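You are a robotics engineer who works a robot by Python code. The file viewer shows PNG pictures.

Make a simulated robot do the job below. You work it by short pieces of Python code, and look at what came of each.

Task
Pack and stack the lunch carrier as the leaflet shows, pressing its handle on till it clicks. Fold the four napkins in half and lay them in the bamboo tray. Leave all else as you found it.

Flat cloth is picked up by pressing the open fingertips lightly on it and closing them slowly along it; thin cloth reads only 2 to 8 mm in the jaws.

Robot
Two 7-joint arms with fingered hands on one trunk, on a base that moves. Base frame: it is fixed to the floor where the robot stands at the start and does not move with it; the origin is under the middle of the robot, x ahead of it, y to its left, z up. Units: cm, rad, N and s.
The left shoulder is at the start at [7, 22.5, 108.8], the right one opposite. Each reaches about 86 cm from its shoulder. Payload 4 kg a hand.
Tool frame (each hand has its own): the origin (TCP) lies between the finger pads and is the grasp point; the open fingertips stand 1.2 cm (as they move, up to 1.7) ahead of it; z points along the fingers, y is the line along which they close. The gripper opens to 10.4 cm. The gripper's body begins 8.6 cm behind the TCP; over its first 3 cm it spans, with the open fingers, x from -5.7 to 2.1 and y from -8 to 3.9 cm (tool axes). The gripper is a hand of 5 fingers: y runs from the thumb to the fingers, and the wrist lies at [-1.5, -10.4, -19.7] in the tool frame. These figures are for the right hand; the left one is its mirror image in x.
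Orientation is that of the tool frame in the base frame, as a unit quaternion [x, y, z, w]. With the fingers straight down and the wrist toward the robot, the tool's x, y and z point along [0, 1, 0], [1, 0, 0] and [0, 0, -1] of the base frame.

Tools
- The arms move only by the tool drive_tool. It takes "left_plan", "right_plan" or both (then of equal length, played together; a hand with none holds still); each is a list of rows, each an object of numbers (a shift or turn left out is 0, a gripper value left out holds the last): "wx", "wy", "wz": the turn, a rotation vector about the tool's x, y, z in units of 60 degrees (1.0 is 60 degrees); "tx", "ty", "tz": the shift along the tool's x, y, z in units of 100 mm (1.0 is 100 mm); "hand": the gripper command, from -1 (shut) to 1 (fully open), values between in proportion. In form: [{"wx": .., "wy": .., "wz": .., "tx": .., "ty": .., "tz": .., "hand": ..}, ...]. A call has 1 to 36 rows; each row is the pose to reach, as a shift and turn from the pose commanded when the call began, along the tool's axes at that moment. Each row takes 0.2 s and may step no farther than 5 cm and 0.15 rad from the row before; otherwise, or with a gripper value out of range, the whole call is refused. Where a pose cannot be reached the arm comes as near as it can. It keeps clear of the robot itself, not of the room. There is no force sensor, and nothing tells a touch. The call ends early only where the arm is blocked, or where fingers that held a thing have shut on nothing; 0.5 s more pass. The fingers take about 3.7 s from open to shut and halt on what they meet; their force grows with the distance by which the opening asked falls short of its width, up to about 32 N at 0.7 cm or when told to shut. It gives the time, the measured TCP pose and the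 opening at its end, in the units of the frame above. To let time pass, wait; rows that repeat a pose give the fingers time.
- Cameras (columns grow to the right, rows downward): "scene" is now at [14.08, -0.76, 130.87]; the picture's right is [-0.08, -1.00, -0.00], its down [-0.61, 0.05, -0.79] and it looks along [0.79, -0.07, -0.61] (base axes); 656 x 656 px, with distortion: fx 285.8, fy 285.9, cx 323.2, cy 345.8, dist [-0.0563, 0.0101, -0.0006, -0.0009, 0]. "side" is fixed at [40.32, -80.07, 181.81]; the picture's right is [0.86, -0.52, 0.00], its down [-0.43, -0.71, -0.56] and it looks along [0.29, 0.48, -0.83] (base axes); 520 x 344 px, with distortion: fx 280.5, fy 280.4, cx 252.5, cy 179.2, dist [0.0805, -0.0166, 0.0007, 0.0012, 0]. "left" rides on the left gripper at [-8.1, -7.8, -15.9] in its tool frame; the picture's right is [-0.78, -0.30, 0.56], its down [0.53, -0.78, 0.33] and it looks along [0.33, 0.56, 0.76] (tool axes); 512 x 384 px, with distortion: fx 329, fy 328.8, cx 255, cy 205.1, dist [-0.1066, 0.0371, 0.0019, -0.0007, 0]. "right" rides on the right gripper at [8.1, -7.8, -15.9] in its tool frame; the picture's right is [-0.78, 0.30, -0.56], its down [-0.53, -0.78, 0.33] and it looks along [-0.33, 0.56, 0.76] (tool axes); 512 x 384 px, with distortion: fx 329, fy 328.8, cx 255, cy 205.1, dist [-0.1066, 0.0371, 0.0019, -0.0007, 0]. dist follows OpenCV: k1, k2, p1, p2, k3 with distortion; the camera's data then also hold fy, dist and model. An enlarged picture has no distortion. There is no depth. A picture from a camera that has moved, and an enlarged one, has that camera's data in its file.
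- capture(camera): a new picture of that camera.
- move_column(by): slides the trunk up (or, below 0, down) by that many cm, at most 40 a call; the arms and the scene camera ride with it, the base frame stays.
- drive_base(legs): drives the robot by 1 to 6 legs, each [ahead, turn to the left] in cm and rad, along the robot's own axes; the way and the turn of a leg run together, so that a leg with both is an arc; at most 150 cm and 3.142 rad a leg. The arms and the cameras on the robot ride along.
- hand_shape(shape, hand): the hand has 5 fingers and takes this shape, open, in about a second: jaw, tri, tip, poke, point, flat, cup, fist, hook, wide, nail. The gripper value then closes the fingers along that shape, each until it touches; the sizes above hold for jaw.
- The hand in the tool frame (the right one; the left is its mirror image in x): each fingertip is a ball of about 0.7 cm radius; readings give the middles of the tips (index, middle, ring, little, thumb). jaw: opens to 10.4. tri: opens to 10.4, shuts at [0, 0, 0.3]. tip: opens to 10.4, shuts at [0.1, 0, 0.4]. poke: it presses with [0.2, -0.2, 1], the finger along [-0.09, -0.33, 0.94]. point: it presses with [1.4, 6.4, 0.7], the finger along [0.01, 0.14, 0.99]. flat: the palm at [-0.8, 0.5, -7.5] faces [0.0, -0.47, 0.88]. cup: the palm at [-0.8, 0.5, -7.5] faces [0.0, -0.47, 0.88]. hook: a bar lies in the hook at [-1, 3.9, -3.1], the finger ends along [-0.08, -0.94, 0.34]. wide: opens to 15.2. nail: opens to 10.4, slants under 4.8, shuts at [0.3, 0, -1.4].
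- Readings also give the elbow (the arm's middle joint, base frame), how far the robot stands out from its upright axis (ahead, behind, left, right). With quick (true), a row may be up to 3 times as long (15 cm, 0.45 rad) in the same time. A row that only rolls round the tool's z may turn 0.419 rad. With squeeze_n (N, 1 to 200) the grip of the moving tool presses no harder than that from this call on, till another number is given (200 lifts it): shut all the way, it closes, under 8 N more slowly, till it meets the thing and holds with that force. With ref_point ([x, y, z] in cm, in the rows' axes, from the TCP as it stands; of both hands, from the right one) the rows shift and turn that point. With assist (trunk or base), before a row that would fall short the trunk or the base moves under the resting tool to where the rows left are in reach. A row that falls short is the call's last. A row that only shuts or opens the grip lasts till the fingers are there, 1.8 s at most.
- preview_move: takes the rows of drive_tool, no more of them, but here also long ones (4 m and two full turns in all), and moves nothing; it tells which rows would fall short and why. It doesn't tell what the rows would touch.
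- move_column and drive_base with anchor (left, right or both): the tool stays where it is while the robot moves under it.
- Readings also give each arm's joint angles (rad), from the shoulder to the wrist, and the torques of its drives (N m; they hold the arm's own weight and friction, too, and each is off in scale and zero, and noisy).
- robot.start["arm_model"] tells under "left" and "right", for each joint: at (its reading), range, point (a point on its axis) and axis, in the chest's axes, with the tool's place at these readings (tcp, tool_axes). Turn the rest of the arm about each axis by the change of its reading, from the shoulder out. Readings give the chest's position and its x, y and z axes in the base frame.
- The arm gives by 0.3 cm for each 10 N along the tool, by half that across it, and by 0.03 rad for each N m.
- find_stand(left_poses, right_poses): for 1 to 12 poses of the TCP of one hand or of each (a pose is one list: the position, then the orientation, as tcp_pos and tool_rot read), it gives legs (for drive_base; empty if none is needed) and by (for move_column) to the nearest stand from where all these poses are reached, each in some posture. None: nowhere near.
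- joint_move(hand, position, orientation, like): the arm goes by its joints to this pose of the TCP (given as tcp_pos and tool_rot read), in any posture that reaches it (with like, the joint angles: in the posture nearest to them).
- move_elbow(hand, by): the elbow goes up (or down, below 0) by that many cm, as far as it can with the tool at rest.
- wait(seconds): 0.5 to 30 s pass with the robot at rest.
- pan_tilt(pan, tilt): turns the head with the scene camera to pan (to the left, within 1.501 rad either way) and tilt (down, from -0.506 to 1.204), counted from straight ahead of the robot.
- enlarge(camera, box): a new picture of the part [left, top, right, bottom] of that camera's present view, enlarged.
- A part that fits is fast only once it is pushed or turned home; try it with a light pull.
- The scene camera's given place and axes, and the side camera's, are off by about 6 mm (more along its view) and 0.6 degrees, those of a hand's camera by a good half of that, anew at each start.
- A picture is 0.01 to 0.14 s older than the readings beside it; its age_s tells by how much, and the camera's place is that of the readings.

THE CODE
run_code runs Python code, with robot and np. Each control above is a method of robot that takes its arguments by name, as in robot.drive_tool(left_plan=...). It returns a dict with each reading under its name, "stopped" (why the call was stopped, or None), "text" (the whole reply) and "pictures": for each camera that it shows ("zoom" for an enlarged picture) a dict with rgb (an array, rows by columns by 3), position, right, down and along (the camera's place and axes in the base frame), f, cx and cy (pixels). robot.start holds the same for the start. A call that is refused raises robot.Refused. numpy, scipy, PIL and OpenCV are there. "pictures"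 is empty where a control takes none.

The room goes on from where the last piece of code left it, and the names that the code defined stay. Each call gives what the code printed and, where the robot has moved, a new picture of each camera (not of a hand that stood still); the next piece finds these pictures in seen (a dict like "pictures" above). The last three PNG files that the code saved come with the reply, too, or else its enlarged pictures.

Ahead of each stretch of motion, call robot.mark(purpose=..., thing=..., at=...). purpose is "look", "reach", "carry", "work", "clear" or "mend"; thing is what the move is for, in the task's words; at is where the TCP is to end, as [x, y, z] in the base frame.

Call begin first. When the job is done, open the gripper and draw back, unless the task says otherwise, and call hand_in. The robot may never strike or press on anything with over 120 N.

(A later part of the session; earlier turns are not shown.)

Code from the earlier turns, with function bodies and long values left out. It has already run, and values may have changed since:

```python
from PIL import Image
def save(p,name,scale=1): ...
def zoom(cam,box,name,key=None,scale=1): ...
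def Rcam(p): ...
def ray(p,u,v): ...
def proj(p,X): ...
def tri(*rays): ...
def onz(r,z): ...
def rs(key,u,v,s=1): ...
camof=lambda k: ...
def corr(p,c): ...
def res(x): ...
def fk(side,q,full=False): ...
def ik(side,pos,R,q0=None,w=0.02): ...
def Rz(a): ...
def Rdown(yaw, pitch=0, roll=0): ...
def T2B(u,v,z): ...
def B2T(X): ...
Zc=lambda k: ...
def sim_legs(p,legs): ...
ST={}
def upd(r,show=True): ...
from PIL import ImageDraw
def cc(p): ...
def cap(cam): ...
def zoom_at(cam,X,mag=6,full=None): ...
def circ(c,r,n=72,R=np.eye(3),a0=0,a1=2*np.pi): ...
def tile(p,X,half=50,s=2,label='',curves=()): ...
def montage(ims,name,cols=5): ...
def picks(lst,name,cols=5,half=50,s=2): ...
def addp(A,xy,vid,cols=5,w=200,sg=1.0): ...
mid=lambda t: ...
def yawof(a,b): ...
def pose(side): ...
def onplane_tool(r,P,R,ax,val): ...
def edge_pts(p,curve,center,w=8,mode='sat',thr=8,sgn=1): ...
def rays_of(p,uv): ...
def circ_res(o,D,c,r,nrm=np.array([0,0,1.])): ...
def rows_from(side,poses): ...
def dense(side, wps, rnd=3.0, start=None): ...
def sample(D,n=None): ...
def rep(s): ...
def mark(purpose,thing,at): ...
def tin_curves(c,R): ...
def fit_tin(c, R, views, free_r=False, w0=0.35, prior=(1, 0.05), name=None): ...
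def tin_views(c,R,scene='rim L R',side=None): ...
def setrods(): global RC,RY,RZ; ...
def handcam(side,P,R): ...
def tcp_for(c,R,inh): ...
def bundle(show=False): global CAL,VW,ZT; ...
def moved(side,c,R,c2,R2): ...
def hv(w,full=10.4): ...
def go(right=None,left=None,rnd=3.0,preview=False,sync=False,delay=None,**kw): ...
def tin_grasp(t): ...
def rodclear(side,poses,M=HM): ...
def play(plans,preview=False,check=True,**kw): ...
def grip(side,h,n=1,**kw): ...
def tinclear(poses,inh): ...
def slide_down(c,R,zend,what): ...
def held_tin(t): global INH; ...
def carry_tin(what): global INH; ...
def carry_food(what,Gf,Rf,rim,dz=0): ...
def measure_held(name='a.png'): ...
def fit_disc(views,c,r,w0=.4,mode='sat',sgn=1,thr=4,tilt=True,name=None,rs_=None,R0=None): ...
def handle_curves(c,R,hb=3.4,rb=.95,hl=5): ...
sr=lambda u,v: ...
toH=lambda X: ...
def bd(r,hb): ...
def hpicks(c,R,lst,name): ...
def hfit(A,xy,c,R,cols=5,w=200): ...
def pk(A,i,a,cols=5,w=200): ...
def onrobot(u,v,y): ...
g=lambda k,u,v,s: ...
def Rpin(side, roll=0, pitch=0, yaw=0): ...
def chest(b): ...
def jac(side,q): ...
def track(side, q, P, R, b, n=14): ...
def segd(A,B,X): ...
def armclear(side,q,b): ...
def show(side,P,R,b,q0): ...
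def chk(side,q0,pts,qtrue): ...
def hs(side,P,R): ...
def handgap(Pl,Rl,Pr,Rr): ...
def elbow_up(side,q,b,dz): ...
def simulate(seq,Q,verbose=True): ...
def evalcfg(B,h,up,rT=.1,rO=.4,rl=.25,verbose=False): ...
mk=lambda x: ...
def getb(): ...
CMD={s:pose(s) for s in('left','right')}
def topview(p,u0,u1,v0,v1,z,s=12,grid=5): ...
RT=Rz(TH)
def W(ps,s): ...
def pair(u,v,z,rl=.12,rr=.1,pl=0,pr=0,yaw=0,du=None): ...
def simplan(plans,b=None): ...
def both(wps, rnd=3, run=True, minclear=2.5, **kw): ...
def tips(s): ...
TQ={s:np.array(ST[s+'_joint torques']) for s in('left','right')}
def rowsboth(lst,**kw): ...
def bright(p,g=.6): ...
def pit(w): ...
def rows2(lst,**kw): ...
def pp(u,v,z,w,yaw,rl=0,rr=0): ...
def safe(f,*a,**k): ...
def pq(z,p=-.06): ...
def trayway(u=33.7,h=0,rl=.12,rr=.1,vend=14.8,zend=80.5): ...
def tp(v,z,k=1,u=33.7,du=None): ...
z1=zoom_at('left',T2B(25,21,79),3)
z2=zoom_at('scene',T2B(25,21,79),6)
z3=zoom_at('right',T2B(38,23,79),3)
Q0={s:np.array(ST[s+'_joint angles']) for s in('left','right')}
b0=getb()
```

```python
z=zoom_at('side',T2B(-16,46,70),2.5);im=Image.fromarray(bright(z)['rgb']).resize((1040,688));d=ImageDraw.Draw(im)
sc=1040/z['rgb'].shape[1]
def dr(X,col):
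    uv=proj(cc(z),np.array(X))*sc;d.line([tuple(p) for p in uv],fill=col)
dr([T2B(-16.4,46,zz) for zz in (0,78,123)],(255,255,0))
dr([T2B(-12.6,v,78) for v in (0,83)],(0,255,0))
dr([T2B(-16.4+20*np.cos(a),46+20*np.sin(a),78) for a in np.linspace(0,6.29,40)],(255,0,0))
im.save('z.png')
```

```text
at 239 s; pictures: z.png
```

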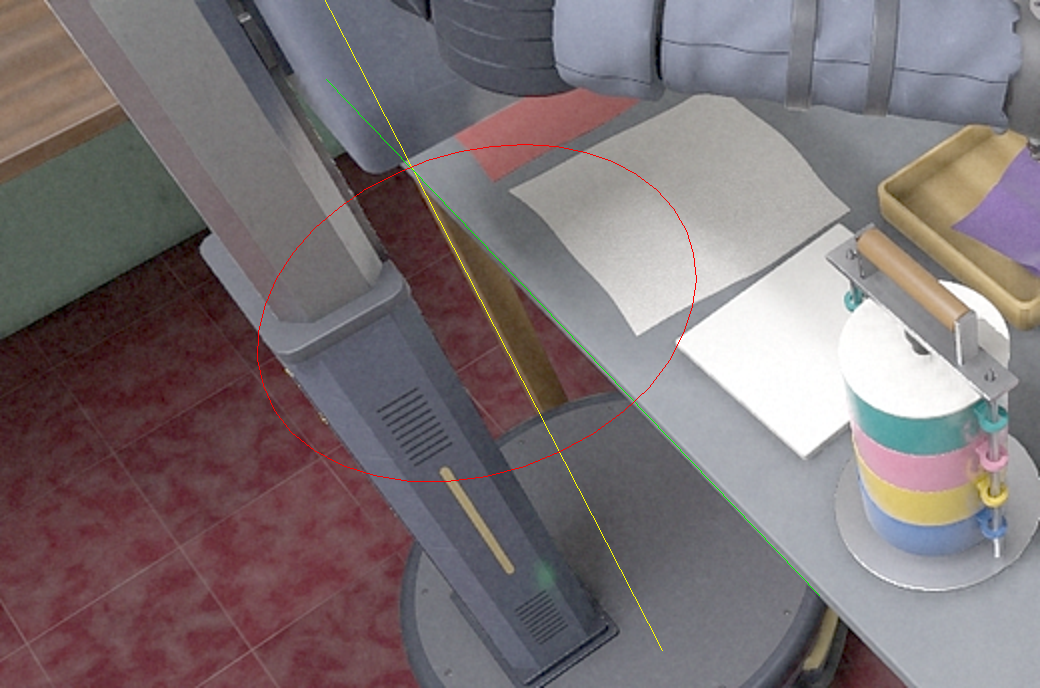

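```python
print(ST['left_fingertips'],ST['right_fingertips'])
def turned(ps,dh,b=None):
    b=b or getb();c=np.array([b[0],b[1],0]);return {s:(c+Rz(dh)@(ps[s][0]-c),Rz(dh)@ps[s][1]) for s in ps}
def sync():
    for s in('left','right'): CMD[s]=pose(s)
uO,vO,yO=32.6,69.9,-.055
tgt=pair(uO,vO,85,0,0,.02,.02,yO)
pre=turned(tgt,-.3)
print({s:pre[s][0].round(1) for s in pre})
mark('reach','orange napkin',W(tgt,'left')[0])
safe(both,[(pair(34.5,32,90,.08,0,.15,-.12,-.1),hv(5.4),4),(pre,hv(5.4),4)],rnd=6)
```

```text
[[-0.66, 2.83, 0.38], [1.06, 2.73, 0.39], [2.75, 2.74, 0.14], [4.4, 3.14, -1.18], [-0.04, -2.9, 0.31]] [[0.59, 2.75, 0.44], [-1.06, 2.82, 0.35], [-2.7, 2.81, -0.01], [-4.33, 2.96, -1.23], [-0.02, -2.92, 0.24]]
{'left': array([30.9, 56.8, 85. ]), 'right': array([44. , 51.9, 85. ])}
  sim left clear 30.7 margin (0.37, 2) j6min 0.61 err 0.0 q [ 1.13  0.73 -1.51  1.54  1.91 -1.06 -1.31]
  sim right clear 6.9 margin (0.54, 2) j6min 0.72 err 0.0 q [ 1.23  0.14 -1.59  1.    1.64 -0.72 -0.53]
  hand gap 5.9
left t 242.0 at [82.41 38.53 84.96] err [-0.037  0.068 -0.04 ] rot err [ 0.     0.003 -0.004] open 5.35 q [1.121, 0.735, -1.501, 1.543, 1.901, -1.072, -1.307] chest z 123.59
right t 242.0 at [96.33 36.57 84.88] err [ 0.016  0.034 -0.12 ] rot err [-0.002 -0.002  0.002] open 5.27 q [1.23, 0.136, -1.607, 1.0, 1.653, -0.714, -0.534] chest z 123.59
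at 242 s; pictures: scene, right, left, side
```

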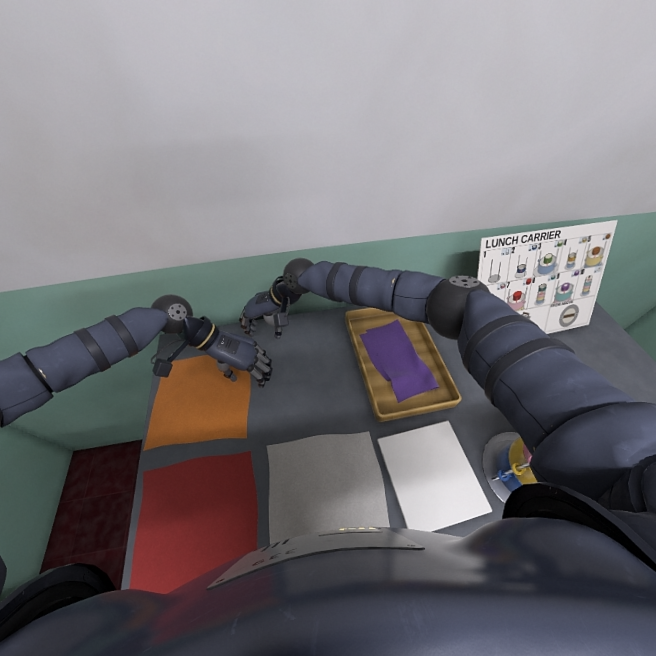

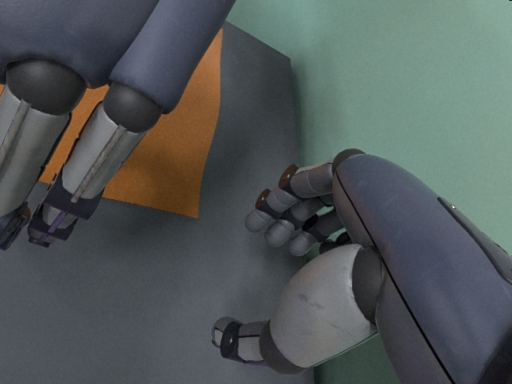

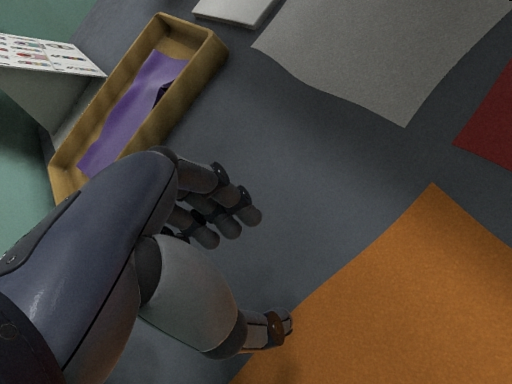

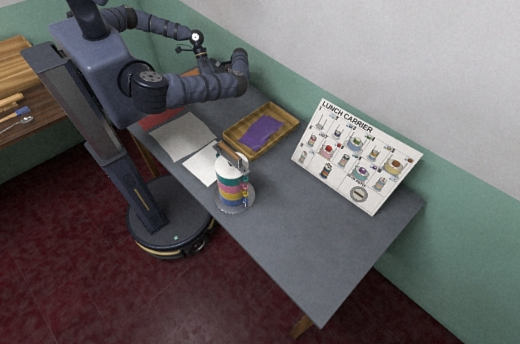

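```python
z=zoom_at('scene',T2B(33,18,79),5);save(bright(z),'a.png',1.6)
im,_=topview(bright(z),16,52,5,31,78.8,s=24,grid=5);im.save('t.png')
z2=zoom_at('left',T2B(28,20,79),4);save(bright(z2),'b.png',2)
```

```text
at 242 s; pictures: a.png, t.png, b.png
```

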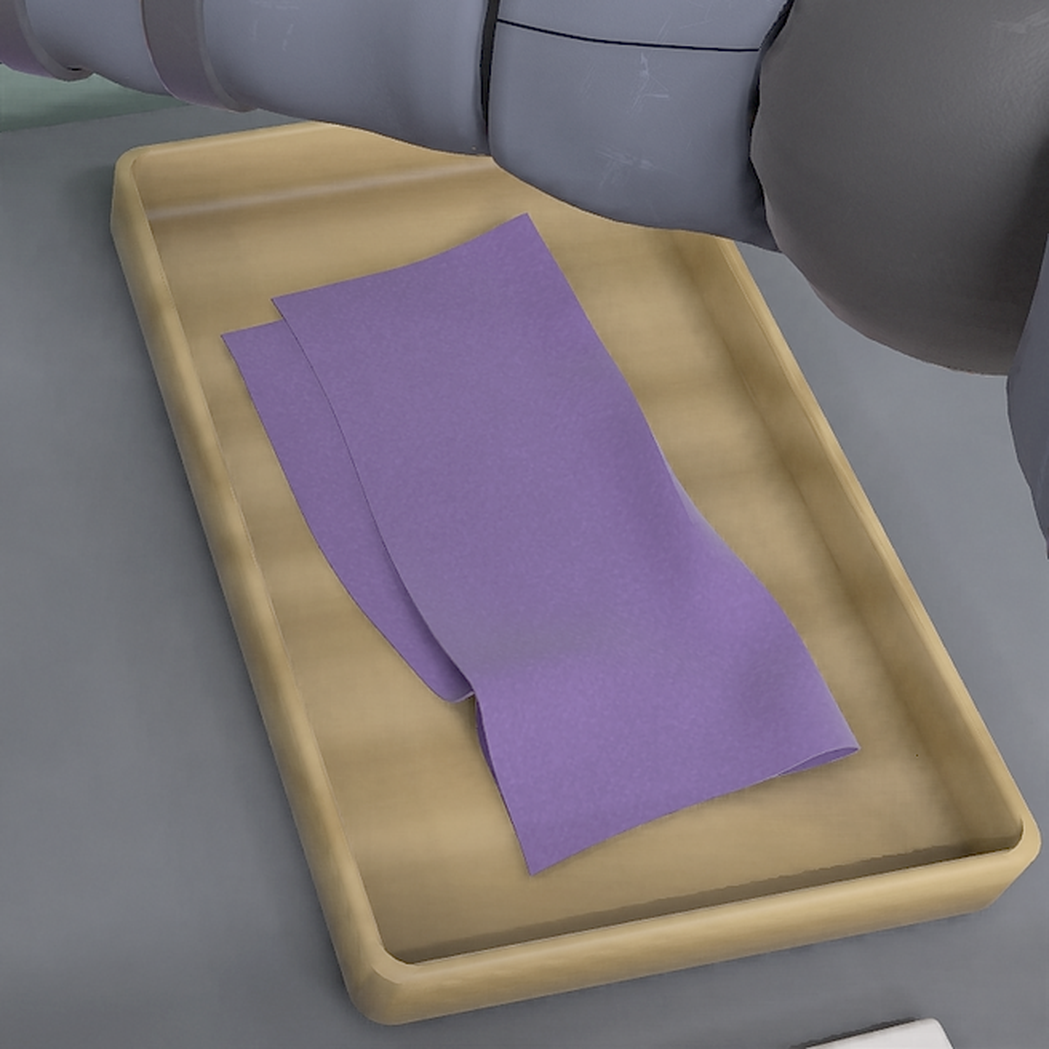

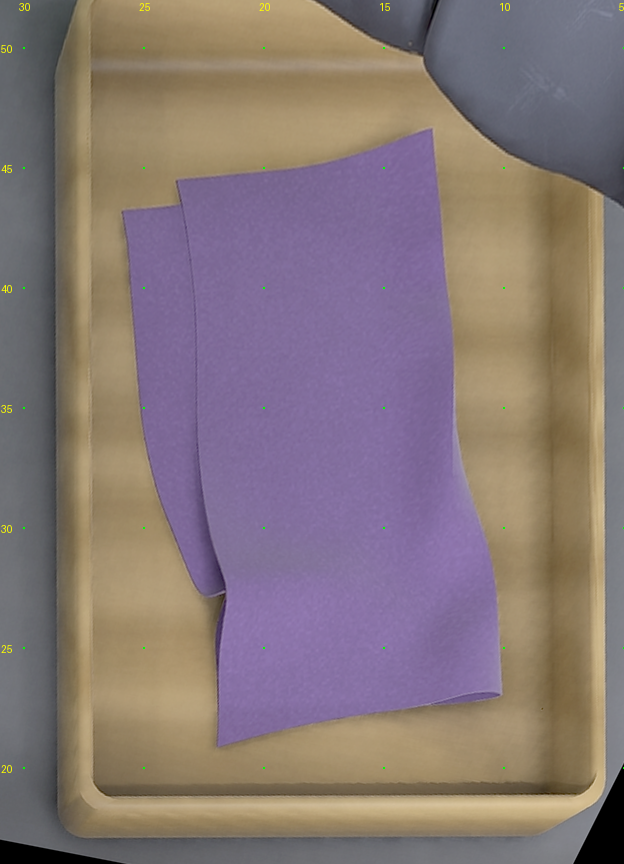

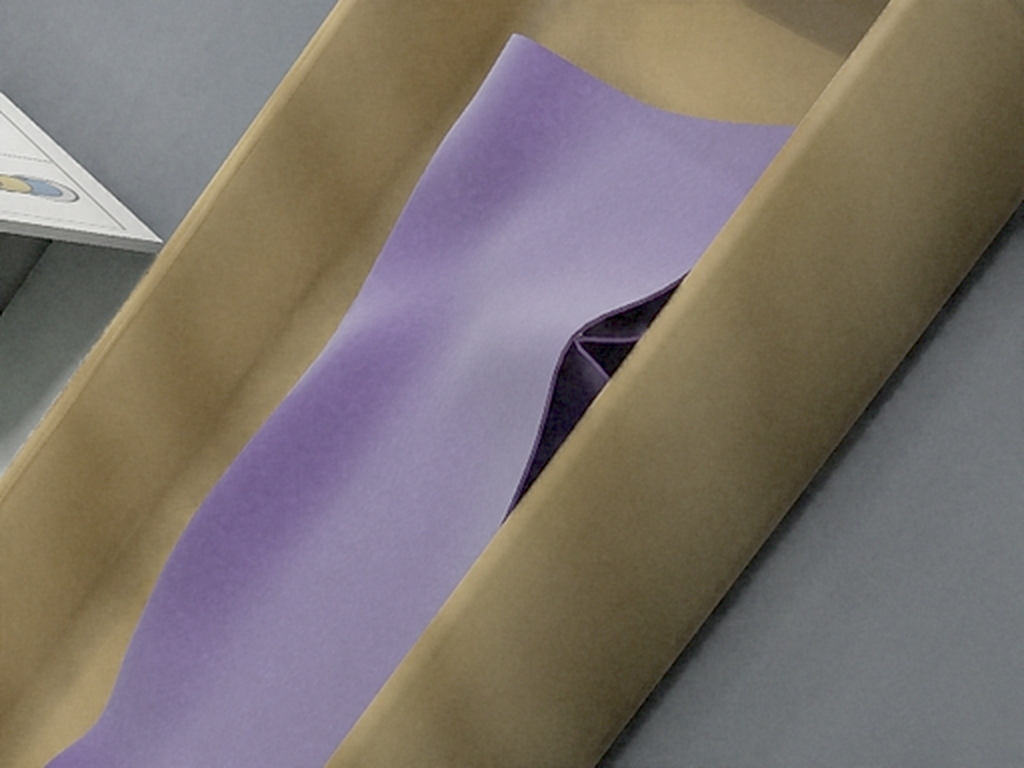

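```python
Rm=Rpin('right',.35,-.16,0);ti=np.array(ST['right_fingertips'][0]);print(ST['right_fingertips'],ST['left_fingertips'])
def fing(u,v,z,R=Rm,t=ti): return (T2B(*(np.array([u,v,z])-R@t)),RT@R)
P_,R_=fing(44.15,22.5,79.5);print(B2T(P_+np.array(ST['right_fingertips'])@R_.T).round(2))
wp=[(*fing(44,36,87.5,Rpin('right',.2,-.08,-.15)),None,4),(*fing(44.1,24,86),None,3),(*fing(44.15,22.5,80.8),None,1.5)]
D=dense('right',wp,4);pl={'right':sample(D)};simplan(pl);play(pl,preview=True)
```

```text
[[0.61, 3.4, 0.44], [-1.09, 3.33, 0.4], [-2.69, 3.41, 0.01], [-4.31, 3.69, -1.16], [0.0, -3.56, 0.31]] [[-0.59, 3.45, 0.36], [1.05, 3.38, 0.45], [2.71, 3.4, -0.04], [4.15, 3.7, -1.17], [-0.01, -3.49, 0.26]]
[[44.15 22.5  79.5 ]
 [45.73 22.53 80.12]
 [47.1  22.75 81.01]
 [48.22 23.29 82.6 ]
 [44.68 15.68 80.94]]
  sim right clear 4.0 margin (0.56, 2) j6min 0.72 err 0.0 q [ 1.14  0.76 -1.52  1.21  1.81 -0.79 -1.52]
15 rows; every row is in reach
right fingertips at the last pose, as now bent (base frame): [[102.8, 7.9, 80.8], [104.3, 8.3, 81.4], [105.6, 8.7, 82.3], [106.6, 9.4, 83.9], [104.7, 1.4, 82.2]]
at 242 s; pictures: scene, side
```

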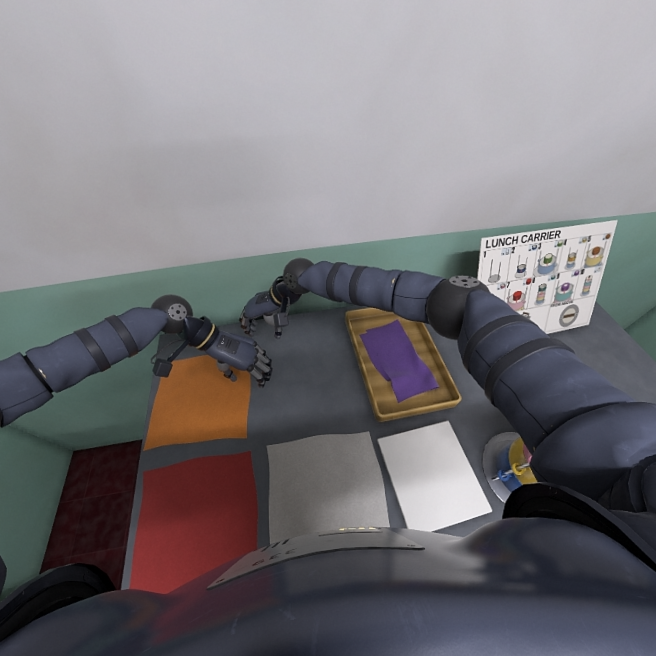

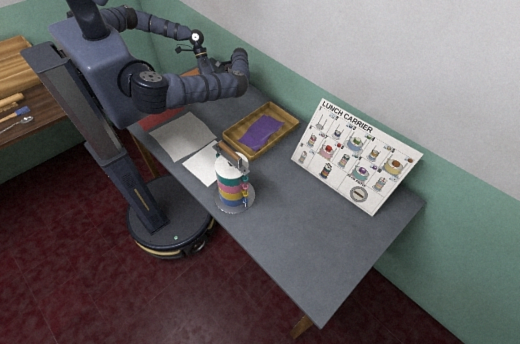

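```python
mark('mend','purple napkin: slide the upper corner onto the lower one',fing(44.15,22.5,80.8)[0])
safe(play,pl)
print(tips('right').round(2))
zr=zoom_at('right',T2B(44,23,79),4);zs=zoom_at('scene',T2B(44,23,79),6);zd=zoom_at('side',T2B(44,23,79),6)
save(bright(zr),'a.png',2);save(bright(zs),'b.png',1.5)
montage([topview(bright(p),38,50,17,29,78.75,s=40,grid=1)[0] for p in (zr,zs,zd)],'t.png')
```

```text
right t 245.2 at [103.85   4.77  81.9 ] err [-0.034  0.027 -0.056] rot err [ 0.001  0.002 -0.004] open 5.27 q [1.141, 0.763, -1.52, 1.215, 1.808, -0.792, -1.508] chest z 123.44
[[44.13 22.54 80.75]
 [45.72 22.56 81.37]
 [47.09 22.78 82.26]
 [48.22 23.31 83.85]
 [44.64 15.71 82.17]]
at 245 s; pictures: scene, right, side, a.png, b.png, t.png
```

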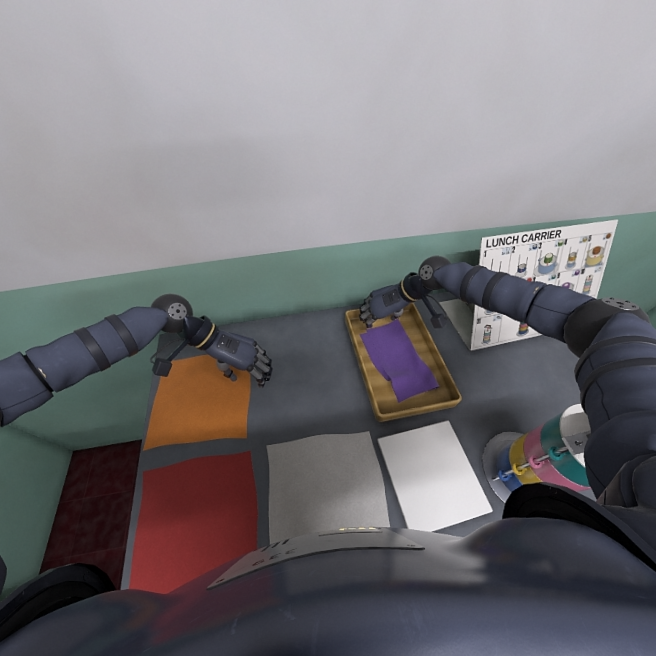

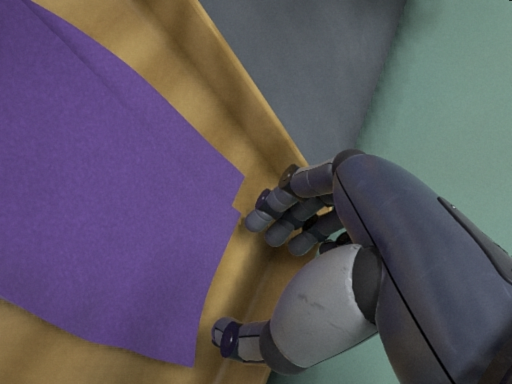

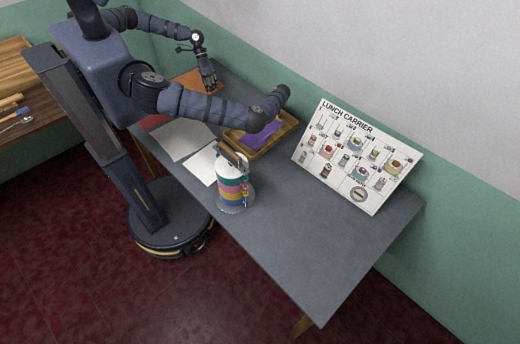

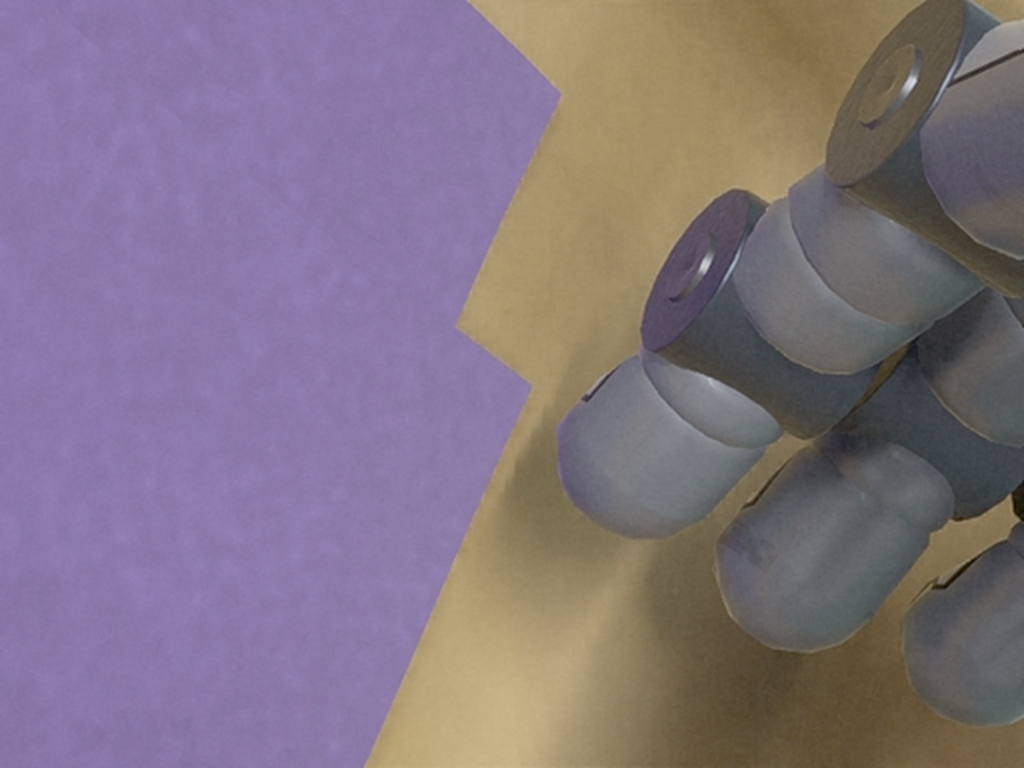

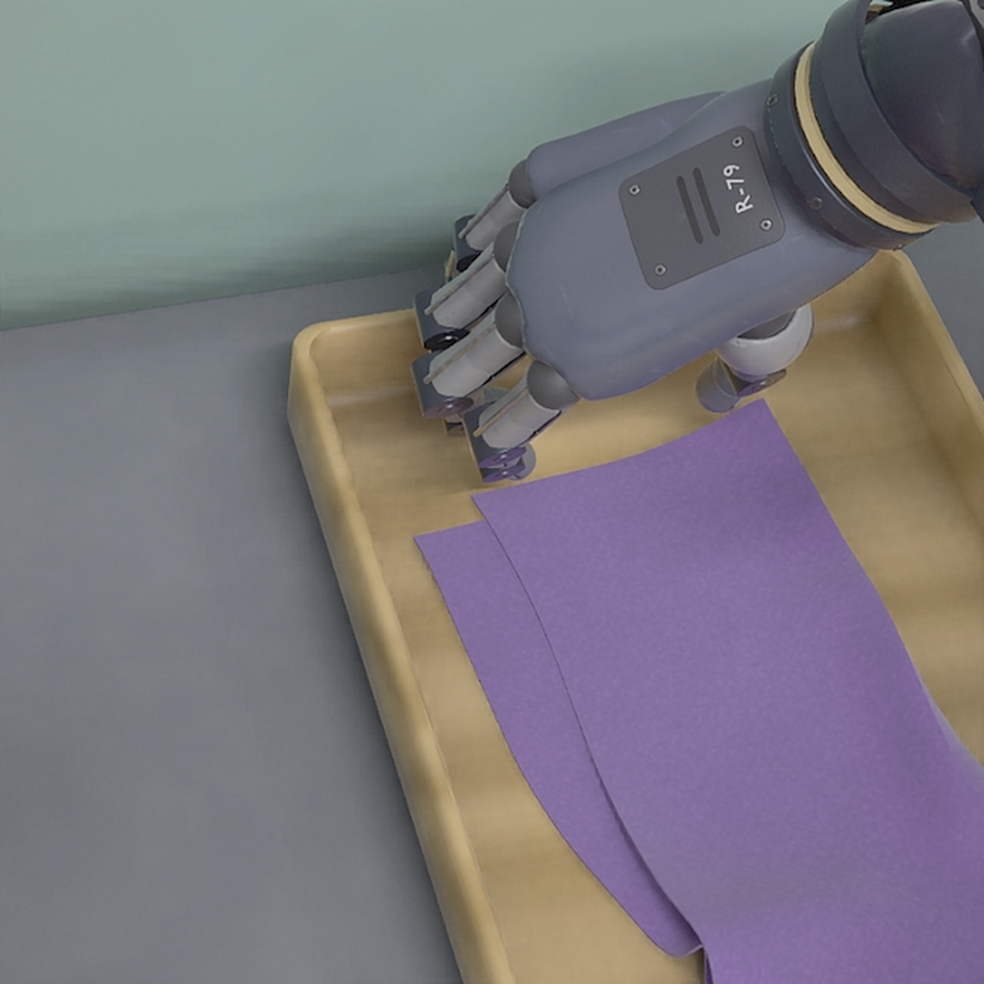

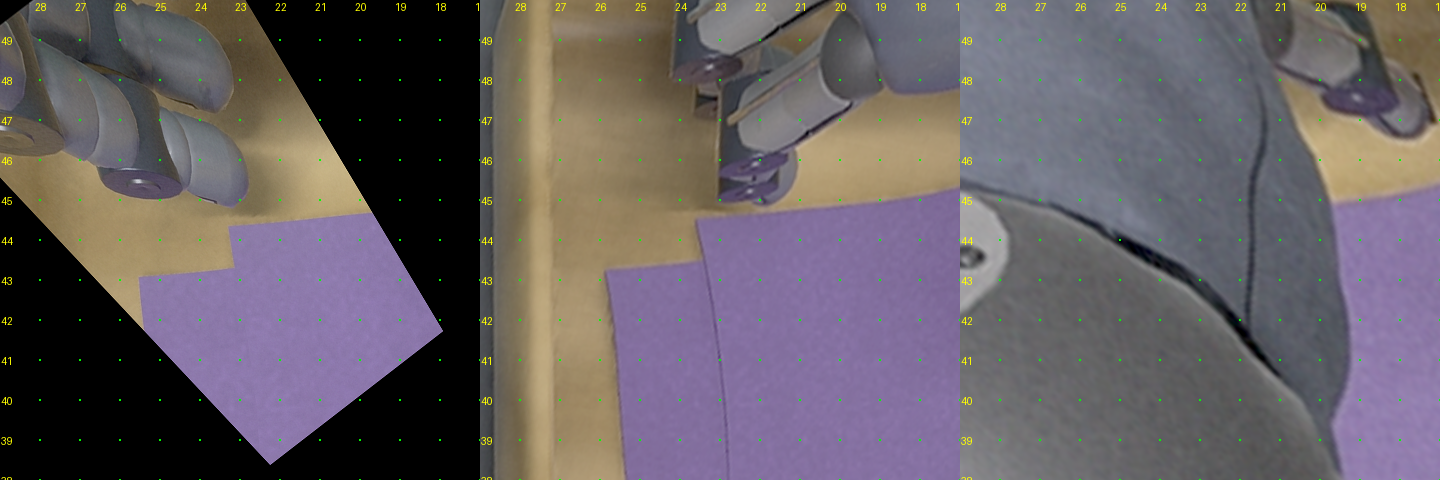

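```python
tq0=np.array(ST['right_joint torques'])
safe(play,{'right':[(*fing(44.3,22.6,z),None) for z in (80.2,79.7,79.4,79.2,79.1)]})
print(tips('right').round(2),ST['right_fingertips'][0],(np.array(ST['right_joint torques'])-tq0).round(2))
zr=zoom_at('right',T2B(44,23,79),4);save(bright(zr),'a.png',2)
```

```text
right t 246.3 at [103.98   4.95  80.53] err [-0.029  0.077  0.274] rot err [ 0.003  0.002 -0.004] open 5.24 q [1.112, 0.737, -1.508, 1.169, 1.819, -0.78, -1.546] chest z 123.45
[[44.25 22.58 79.45]
 [45.88 22.71 80.01]
 [47.25 22.93 80.9 ]
 [48.38 23.45 82.49]
 [44.8  15.86 80.8 ]] [0.64, 3.28, 0.38] [-2.68 -0.16 -1.7  -1.42 -0.42 -0.12 -0.09]
at 246 s; pictures: scene, right, side, a.png
```

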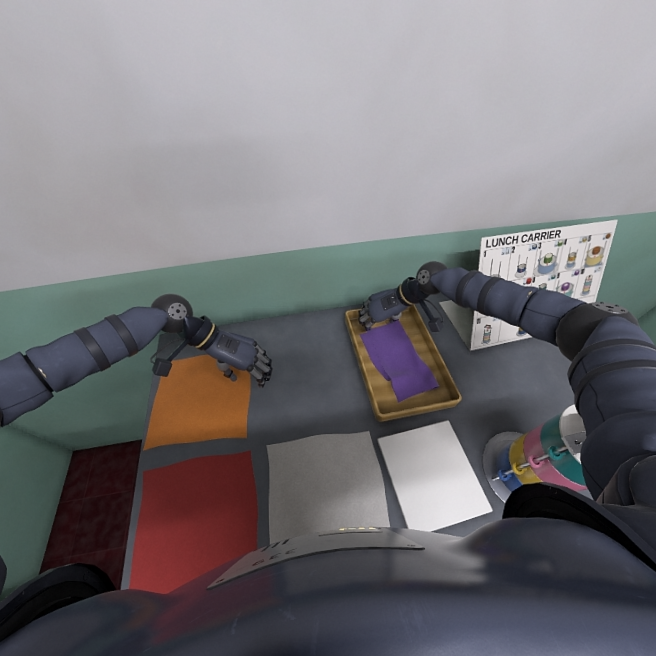

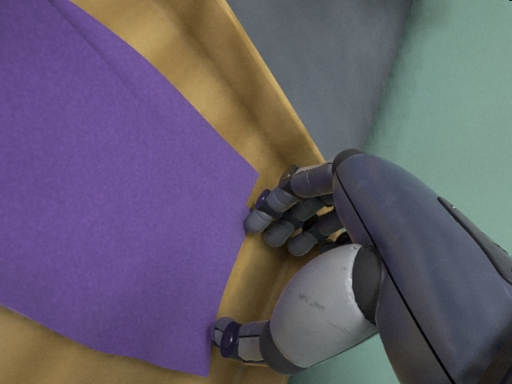

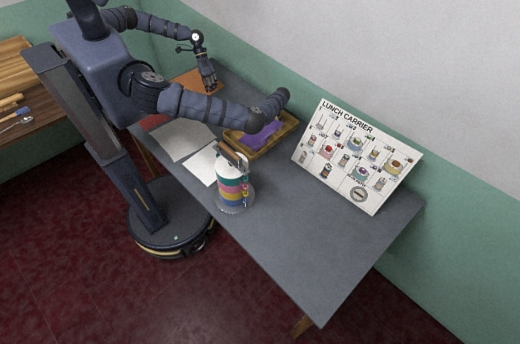

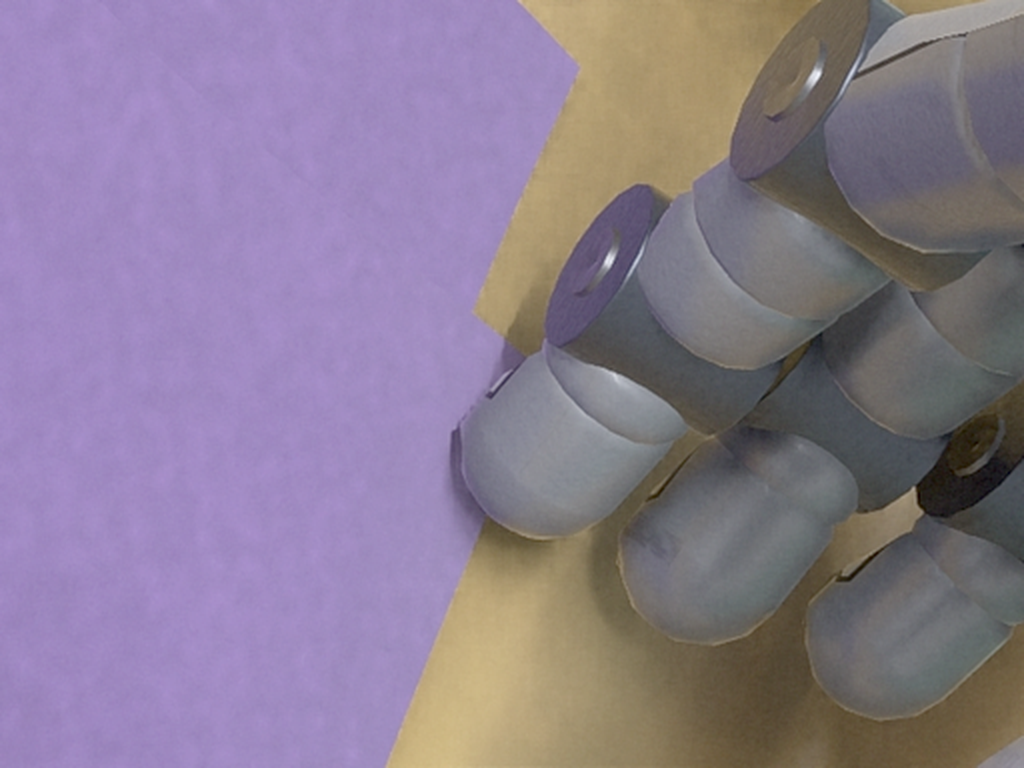

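```python
safe(play,{'right':[(*fing(u,v,z),None) for u,v,z in [(44.3,22.7,79.28),(44.28,23.1,79.3),(44.25,23.6,79.3),(44.2,24.1,79.3),(44.15,24.5,79.3),(44.12,24.7,79.35),(44.12,24.7,80),(44.1,24.5,81.3)]]})
print(tips('right').round(2))
zs=zoom_at('scene',T2B(33,18,79),5);zr=zoom_at('right',T2B(42,23,79),2.5);save(bright(zr),'a.png',2)
topview(bright(zs),16,52,5,31,78.6,s=24,grid=5)[0].save('t.png')
```

```text
right t 248.4 at [103.4    6.76  82.4 ] err [-0.005  0.075 -0.056] rot err [-0.    -0.    -0.005] open 5.37 q [1.162, 0.742, -1.548, 1.248, 1.775, -0.77, -1.436] chest z 123.58
[[44.12 24.55 81.22]
 [45.71 24.6  81.87]
 [47.08 24.82 82.76]
 [48.2  25.35 84.35]
 [44.62 17.76 82.68]]
at 248 s; pictures: scene, right, side, a.png, t.png
```

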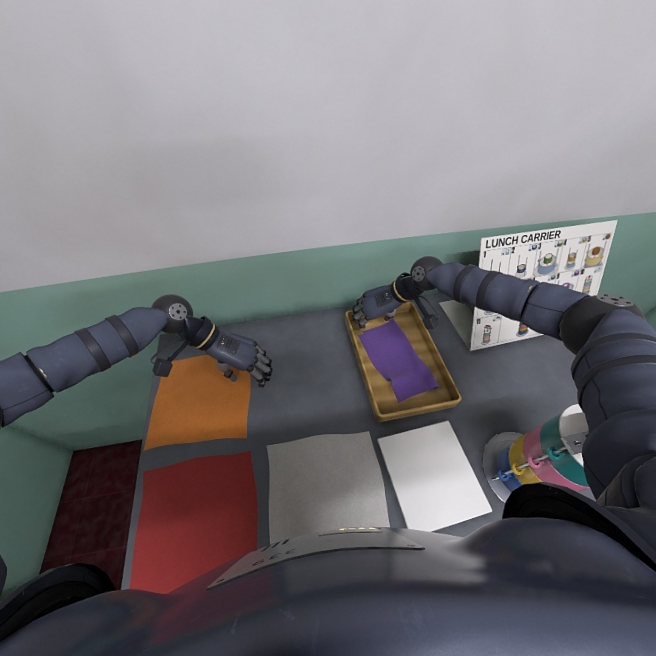

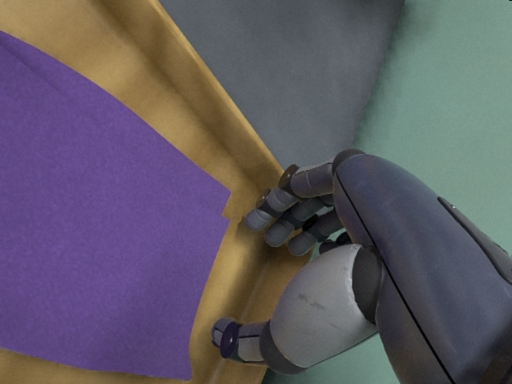

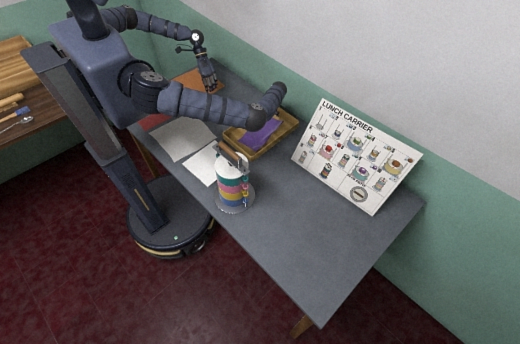

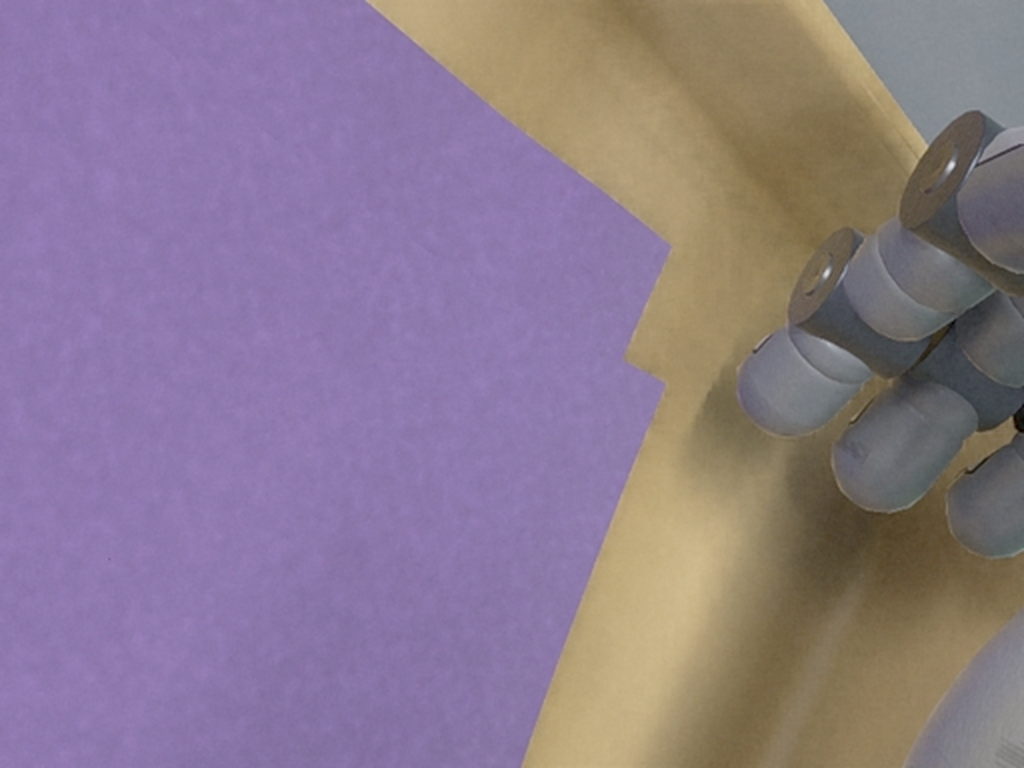

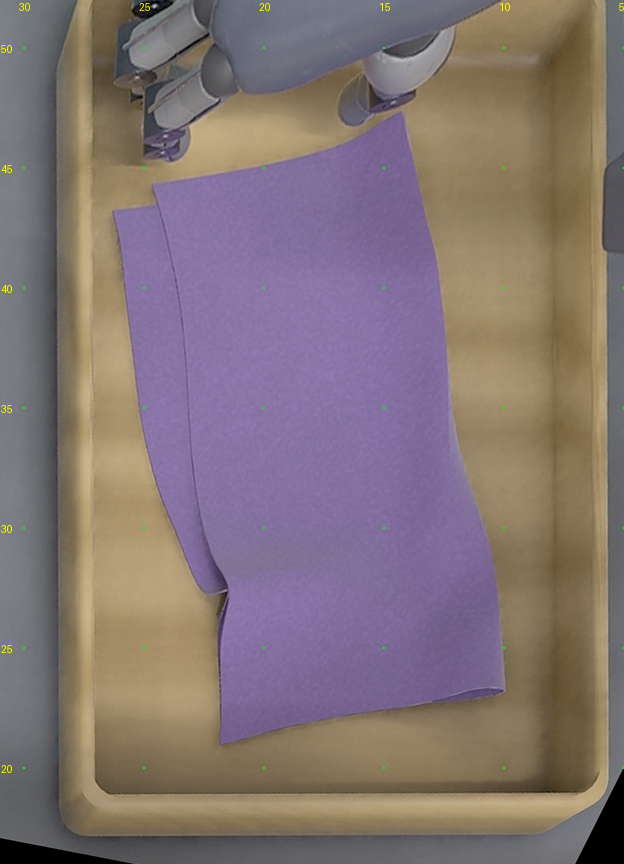

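```python
mark('reach','orange napkin',W(tgt,'right')[0])
wp=[(*fing(43.8,25.5,86),None,3),(T2B(44,38,87.5),RT@Rpin('right',.15,-.05,-.2),None,4),(*W(pre,'right'),None,4)]
pl={'right':sample(dense('right',wp,4))};o=simplan(pl);assert o['right']>3
play(pl)
r=upd(robot.drive_base(legs=[[0,.3]]));print(r['stopped'],r['t']);sync();print(getb())
print({s:(B2T(pose(s)[0]).round(2)) for s in('left','right')})
pl_=cap('left');pr_=cap('right');zs=zoom_at('scene',T2B(33,70,78),3.5)
montage([topview(bright(p),17,48,54,86,78.1,s=16,grid=5)[0] for p in (pl_,pr_,zs)],'t.png')
```

```text
sim right clear 4.6 margin (0.54, 2) j6min 0.71 err 0.0 q [ 1.24  0.14 -1.61  1.    1.66 -0.71 -0.53]
right t 251.3 at [96.28 36.57 84.97] err [-0.034  0.034 -0.03 ] rot err [-0.004  0.004 -0.004] open 5.37 q [1.241, 0.136, -1.618, 1.002, 1.662, -0.714, -0.52] chest z 123.48
None 252.8
(np.float64(-16.359888633286243), np.float64(45.95512510987811), 0.26176341277915816, np.float64(123.48))
{'left': array([25.74, 70.02, 84.96]), 'right': array([39.72, 69.21, 84.89])}
at 253 s; pictures: scene, right, left, side, t.png
```

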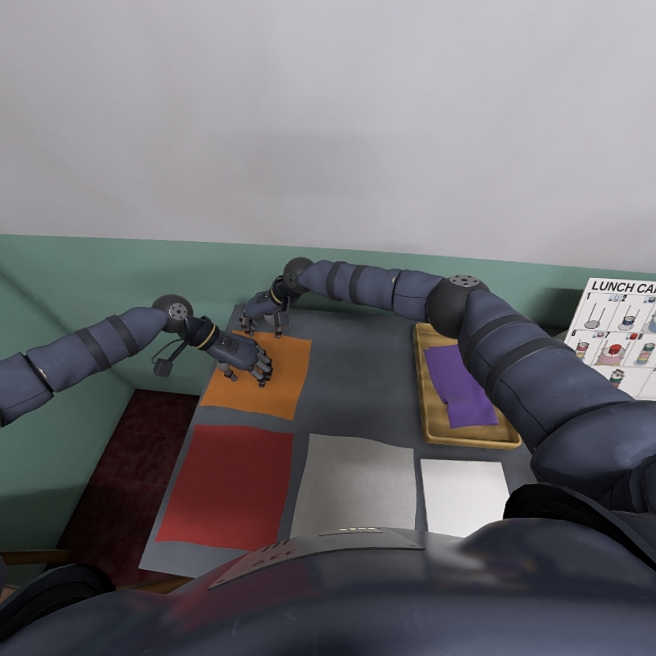

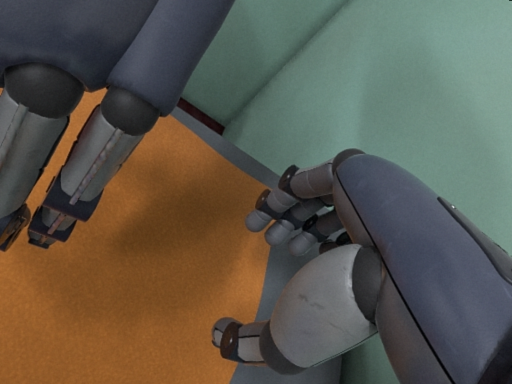

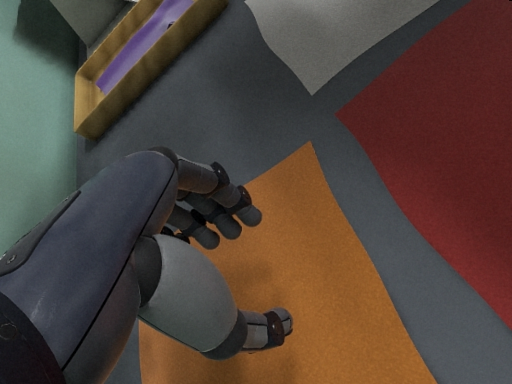

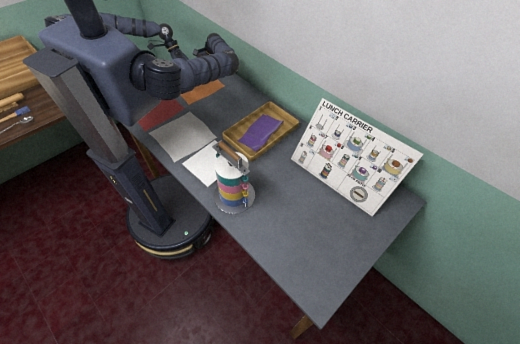

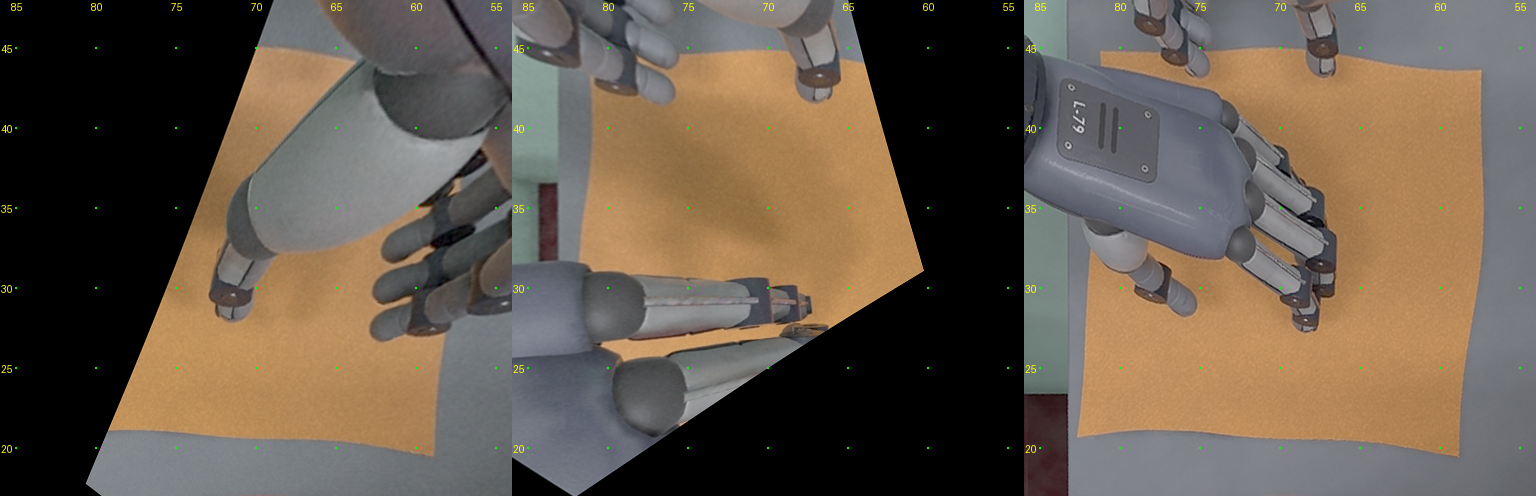

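```python
uO,vO,yO=32.5,69.73,-.075
def pit(w): return min(.05,.13/(w+1.4)+.003)
def pk(u,v,z,w,yaw): return pair(u,v,z,0,0,pit(w),pit(w),yaw)
def state():
    for s in('left','right'):
        print(s,'open',ST[s+'_opening'],'tcp',B2T(pose(s)[0]).round(2),'tips',tips(s)[[0,1,4]].round(2).tolist(),'tq',(np.array(ST[s+'_joint torques'])-TQ[s]).round(2))
TQ={s:np.array(ST[s+'_joint torques']) for s in('left','right')}
mark('reach','orange napkin',W(pk(uO,vO,79.05,5.4,yO),'left')[0])
safe(rows2,[(pk(uO,vO,z,5.4,yO),hv(5.4)) for z in (84.2,82.6,81.2,80.2,79.6,79.25,79.05)])
state()
```

```text
left t 254.9 at [74.3  50.47 79.25] err [0.004 0.014 0.2  ] rot err [ 0.004 -0.     0.002] open 5.4 q [1.019, 0.681, -1.497, 1.421, 1.878, -1.031, -1.421] chest z 123.49
right t 254.9 at [88.09 52.47 79.27] err [-0.065  0.032  0.22 ] rot err [-0.006  0.002  0.002] open 5.4 q [1.124, 0.072, -1.583, 0.845, 1.665, -0.67, -0.654] chest z 123.49
left open 5.4 tcp [25.53 70.27 79.25] tips [[24.69, 66.86, 78.95], [26.33, 66.81, 78.86], [25.85, 73.78, 78.79]] tq [-3.17  0.62 -1.91  0.79 -0.17  0.3  -0.04]
right open 5.4 tcp [39.42 69.25 79.27] tips [[39.05, 72.67, 78.87], [40.75, 72.5, 78.92], [39.16, 65.71, 78.9]] tq [-1.2  -1.05 -2.05 -0.3  -0.19 -0.33  0.  ]
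at 255 s; pictures: scene, right, left, side
```

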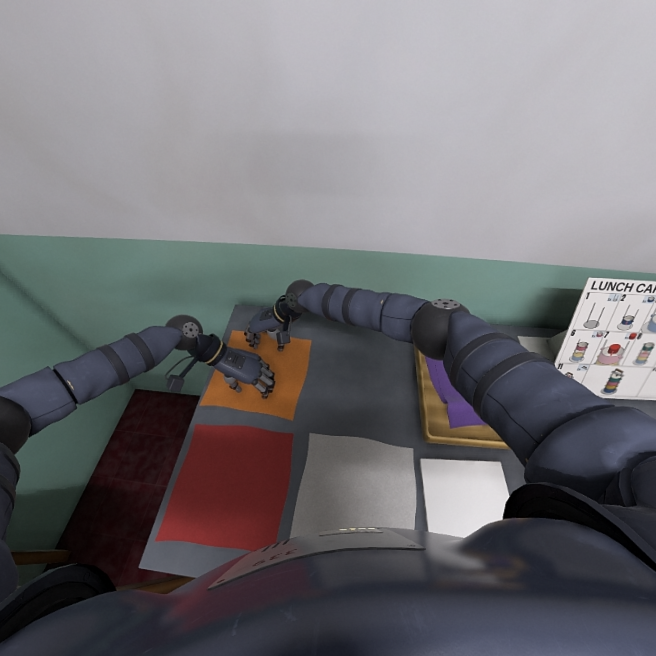

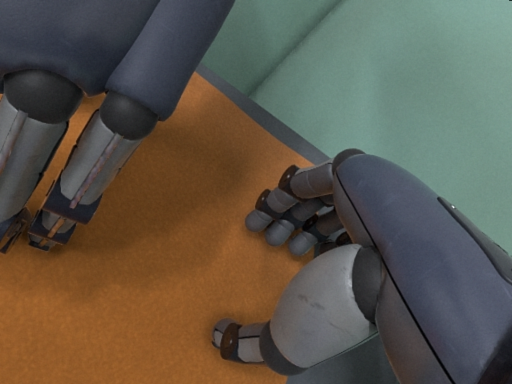

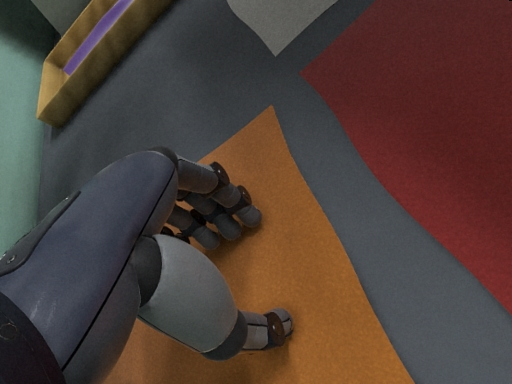

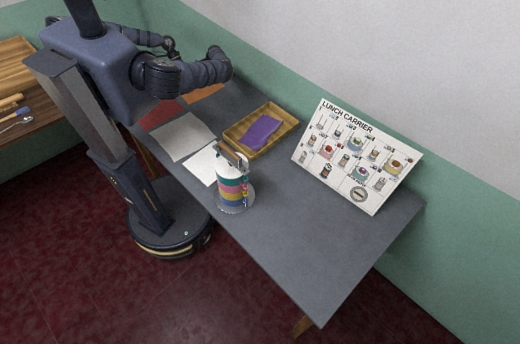

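```python
mark('work','orange napkin: pinch its middle line',W(pk(uO,vO,79.05,5.4,yO),'left')[0])
safe(rows2,[(pk(uO,vO,79.08,w,yO),hv(w)) for w in (5.05,4.7,4.35,4.0,3.65,3.3,2.95)])
state()
pl_=cap('left');pr_=cap('right');zs=zoom_at('scene',T2B(33,70,78),3.5)
montage([topview(bright(p),17,48,54,86,78.1,s=16,grid=5)[0] for p in (pl_,pr_,zs)],'t.png')
save(bright(pl_),'l.png',2);save(bright(pr_),'r.png',2)
```

```text
left t 256.7 at [74.24 50.42 79.24] err [-0.056 -0.036  0.16 ] rot err [ 0.001 -0.002  0.002] open 2.89 q [1.012, 0.684, -1.489, 1.419, 1.892, -1.033, -1.436] chest z 123.48
right t 256.7 at [88.09 52.46 79.1 ] err [-0.065  0.022  0.02 ] rot err [-0.001  0.002  0.   ] open 2.62 q [1.117, 0.082, -1.578, 0.859, 1.665, -0.654, -0.661] chest z 123.48
left open 2.89 tcp [25.46 70.23 79.24] tips [[24.69, 68.22, 78.92], [26.39, 68.04, 78.87], [25.59, 72.2, 79.0]] tq [-1.35  1.71 -1.57 -0.26 -0.94  0.03  0.04]
right open 2.62 tcp [39.42 69.24 79.1 ] tips [[38.88, 70.72, 79.0], [40.71, 71.01, 78.95], [39.24, 68.38, 79.17]] tq [-0.41 -0.5  -0.79  0.31  0.   -0.04 -0.01]
at 257 s; pictures: scene, right, left, side, t.png, l.png, r.png
```

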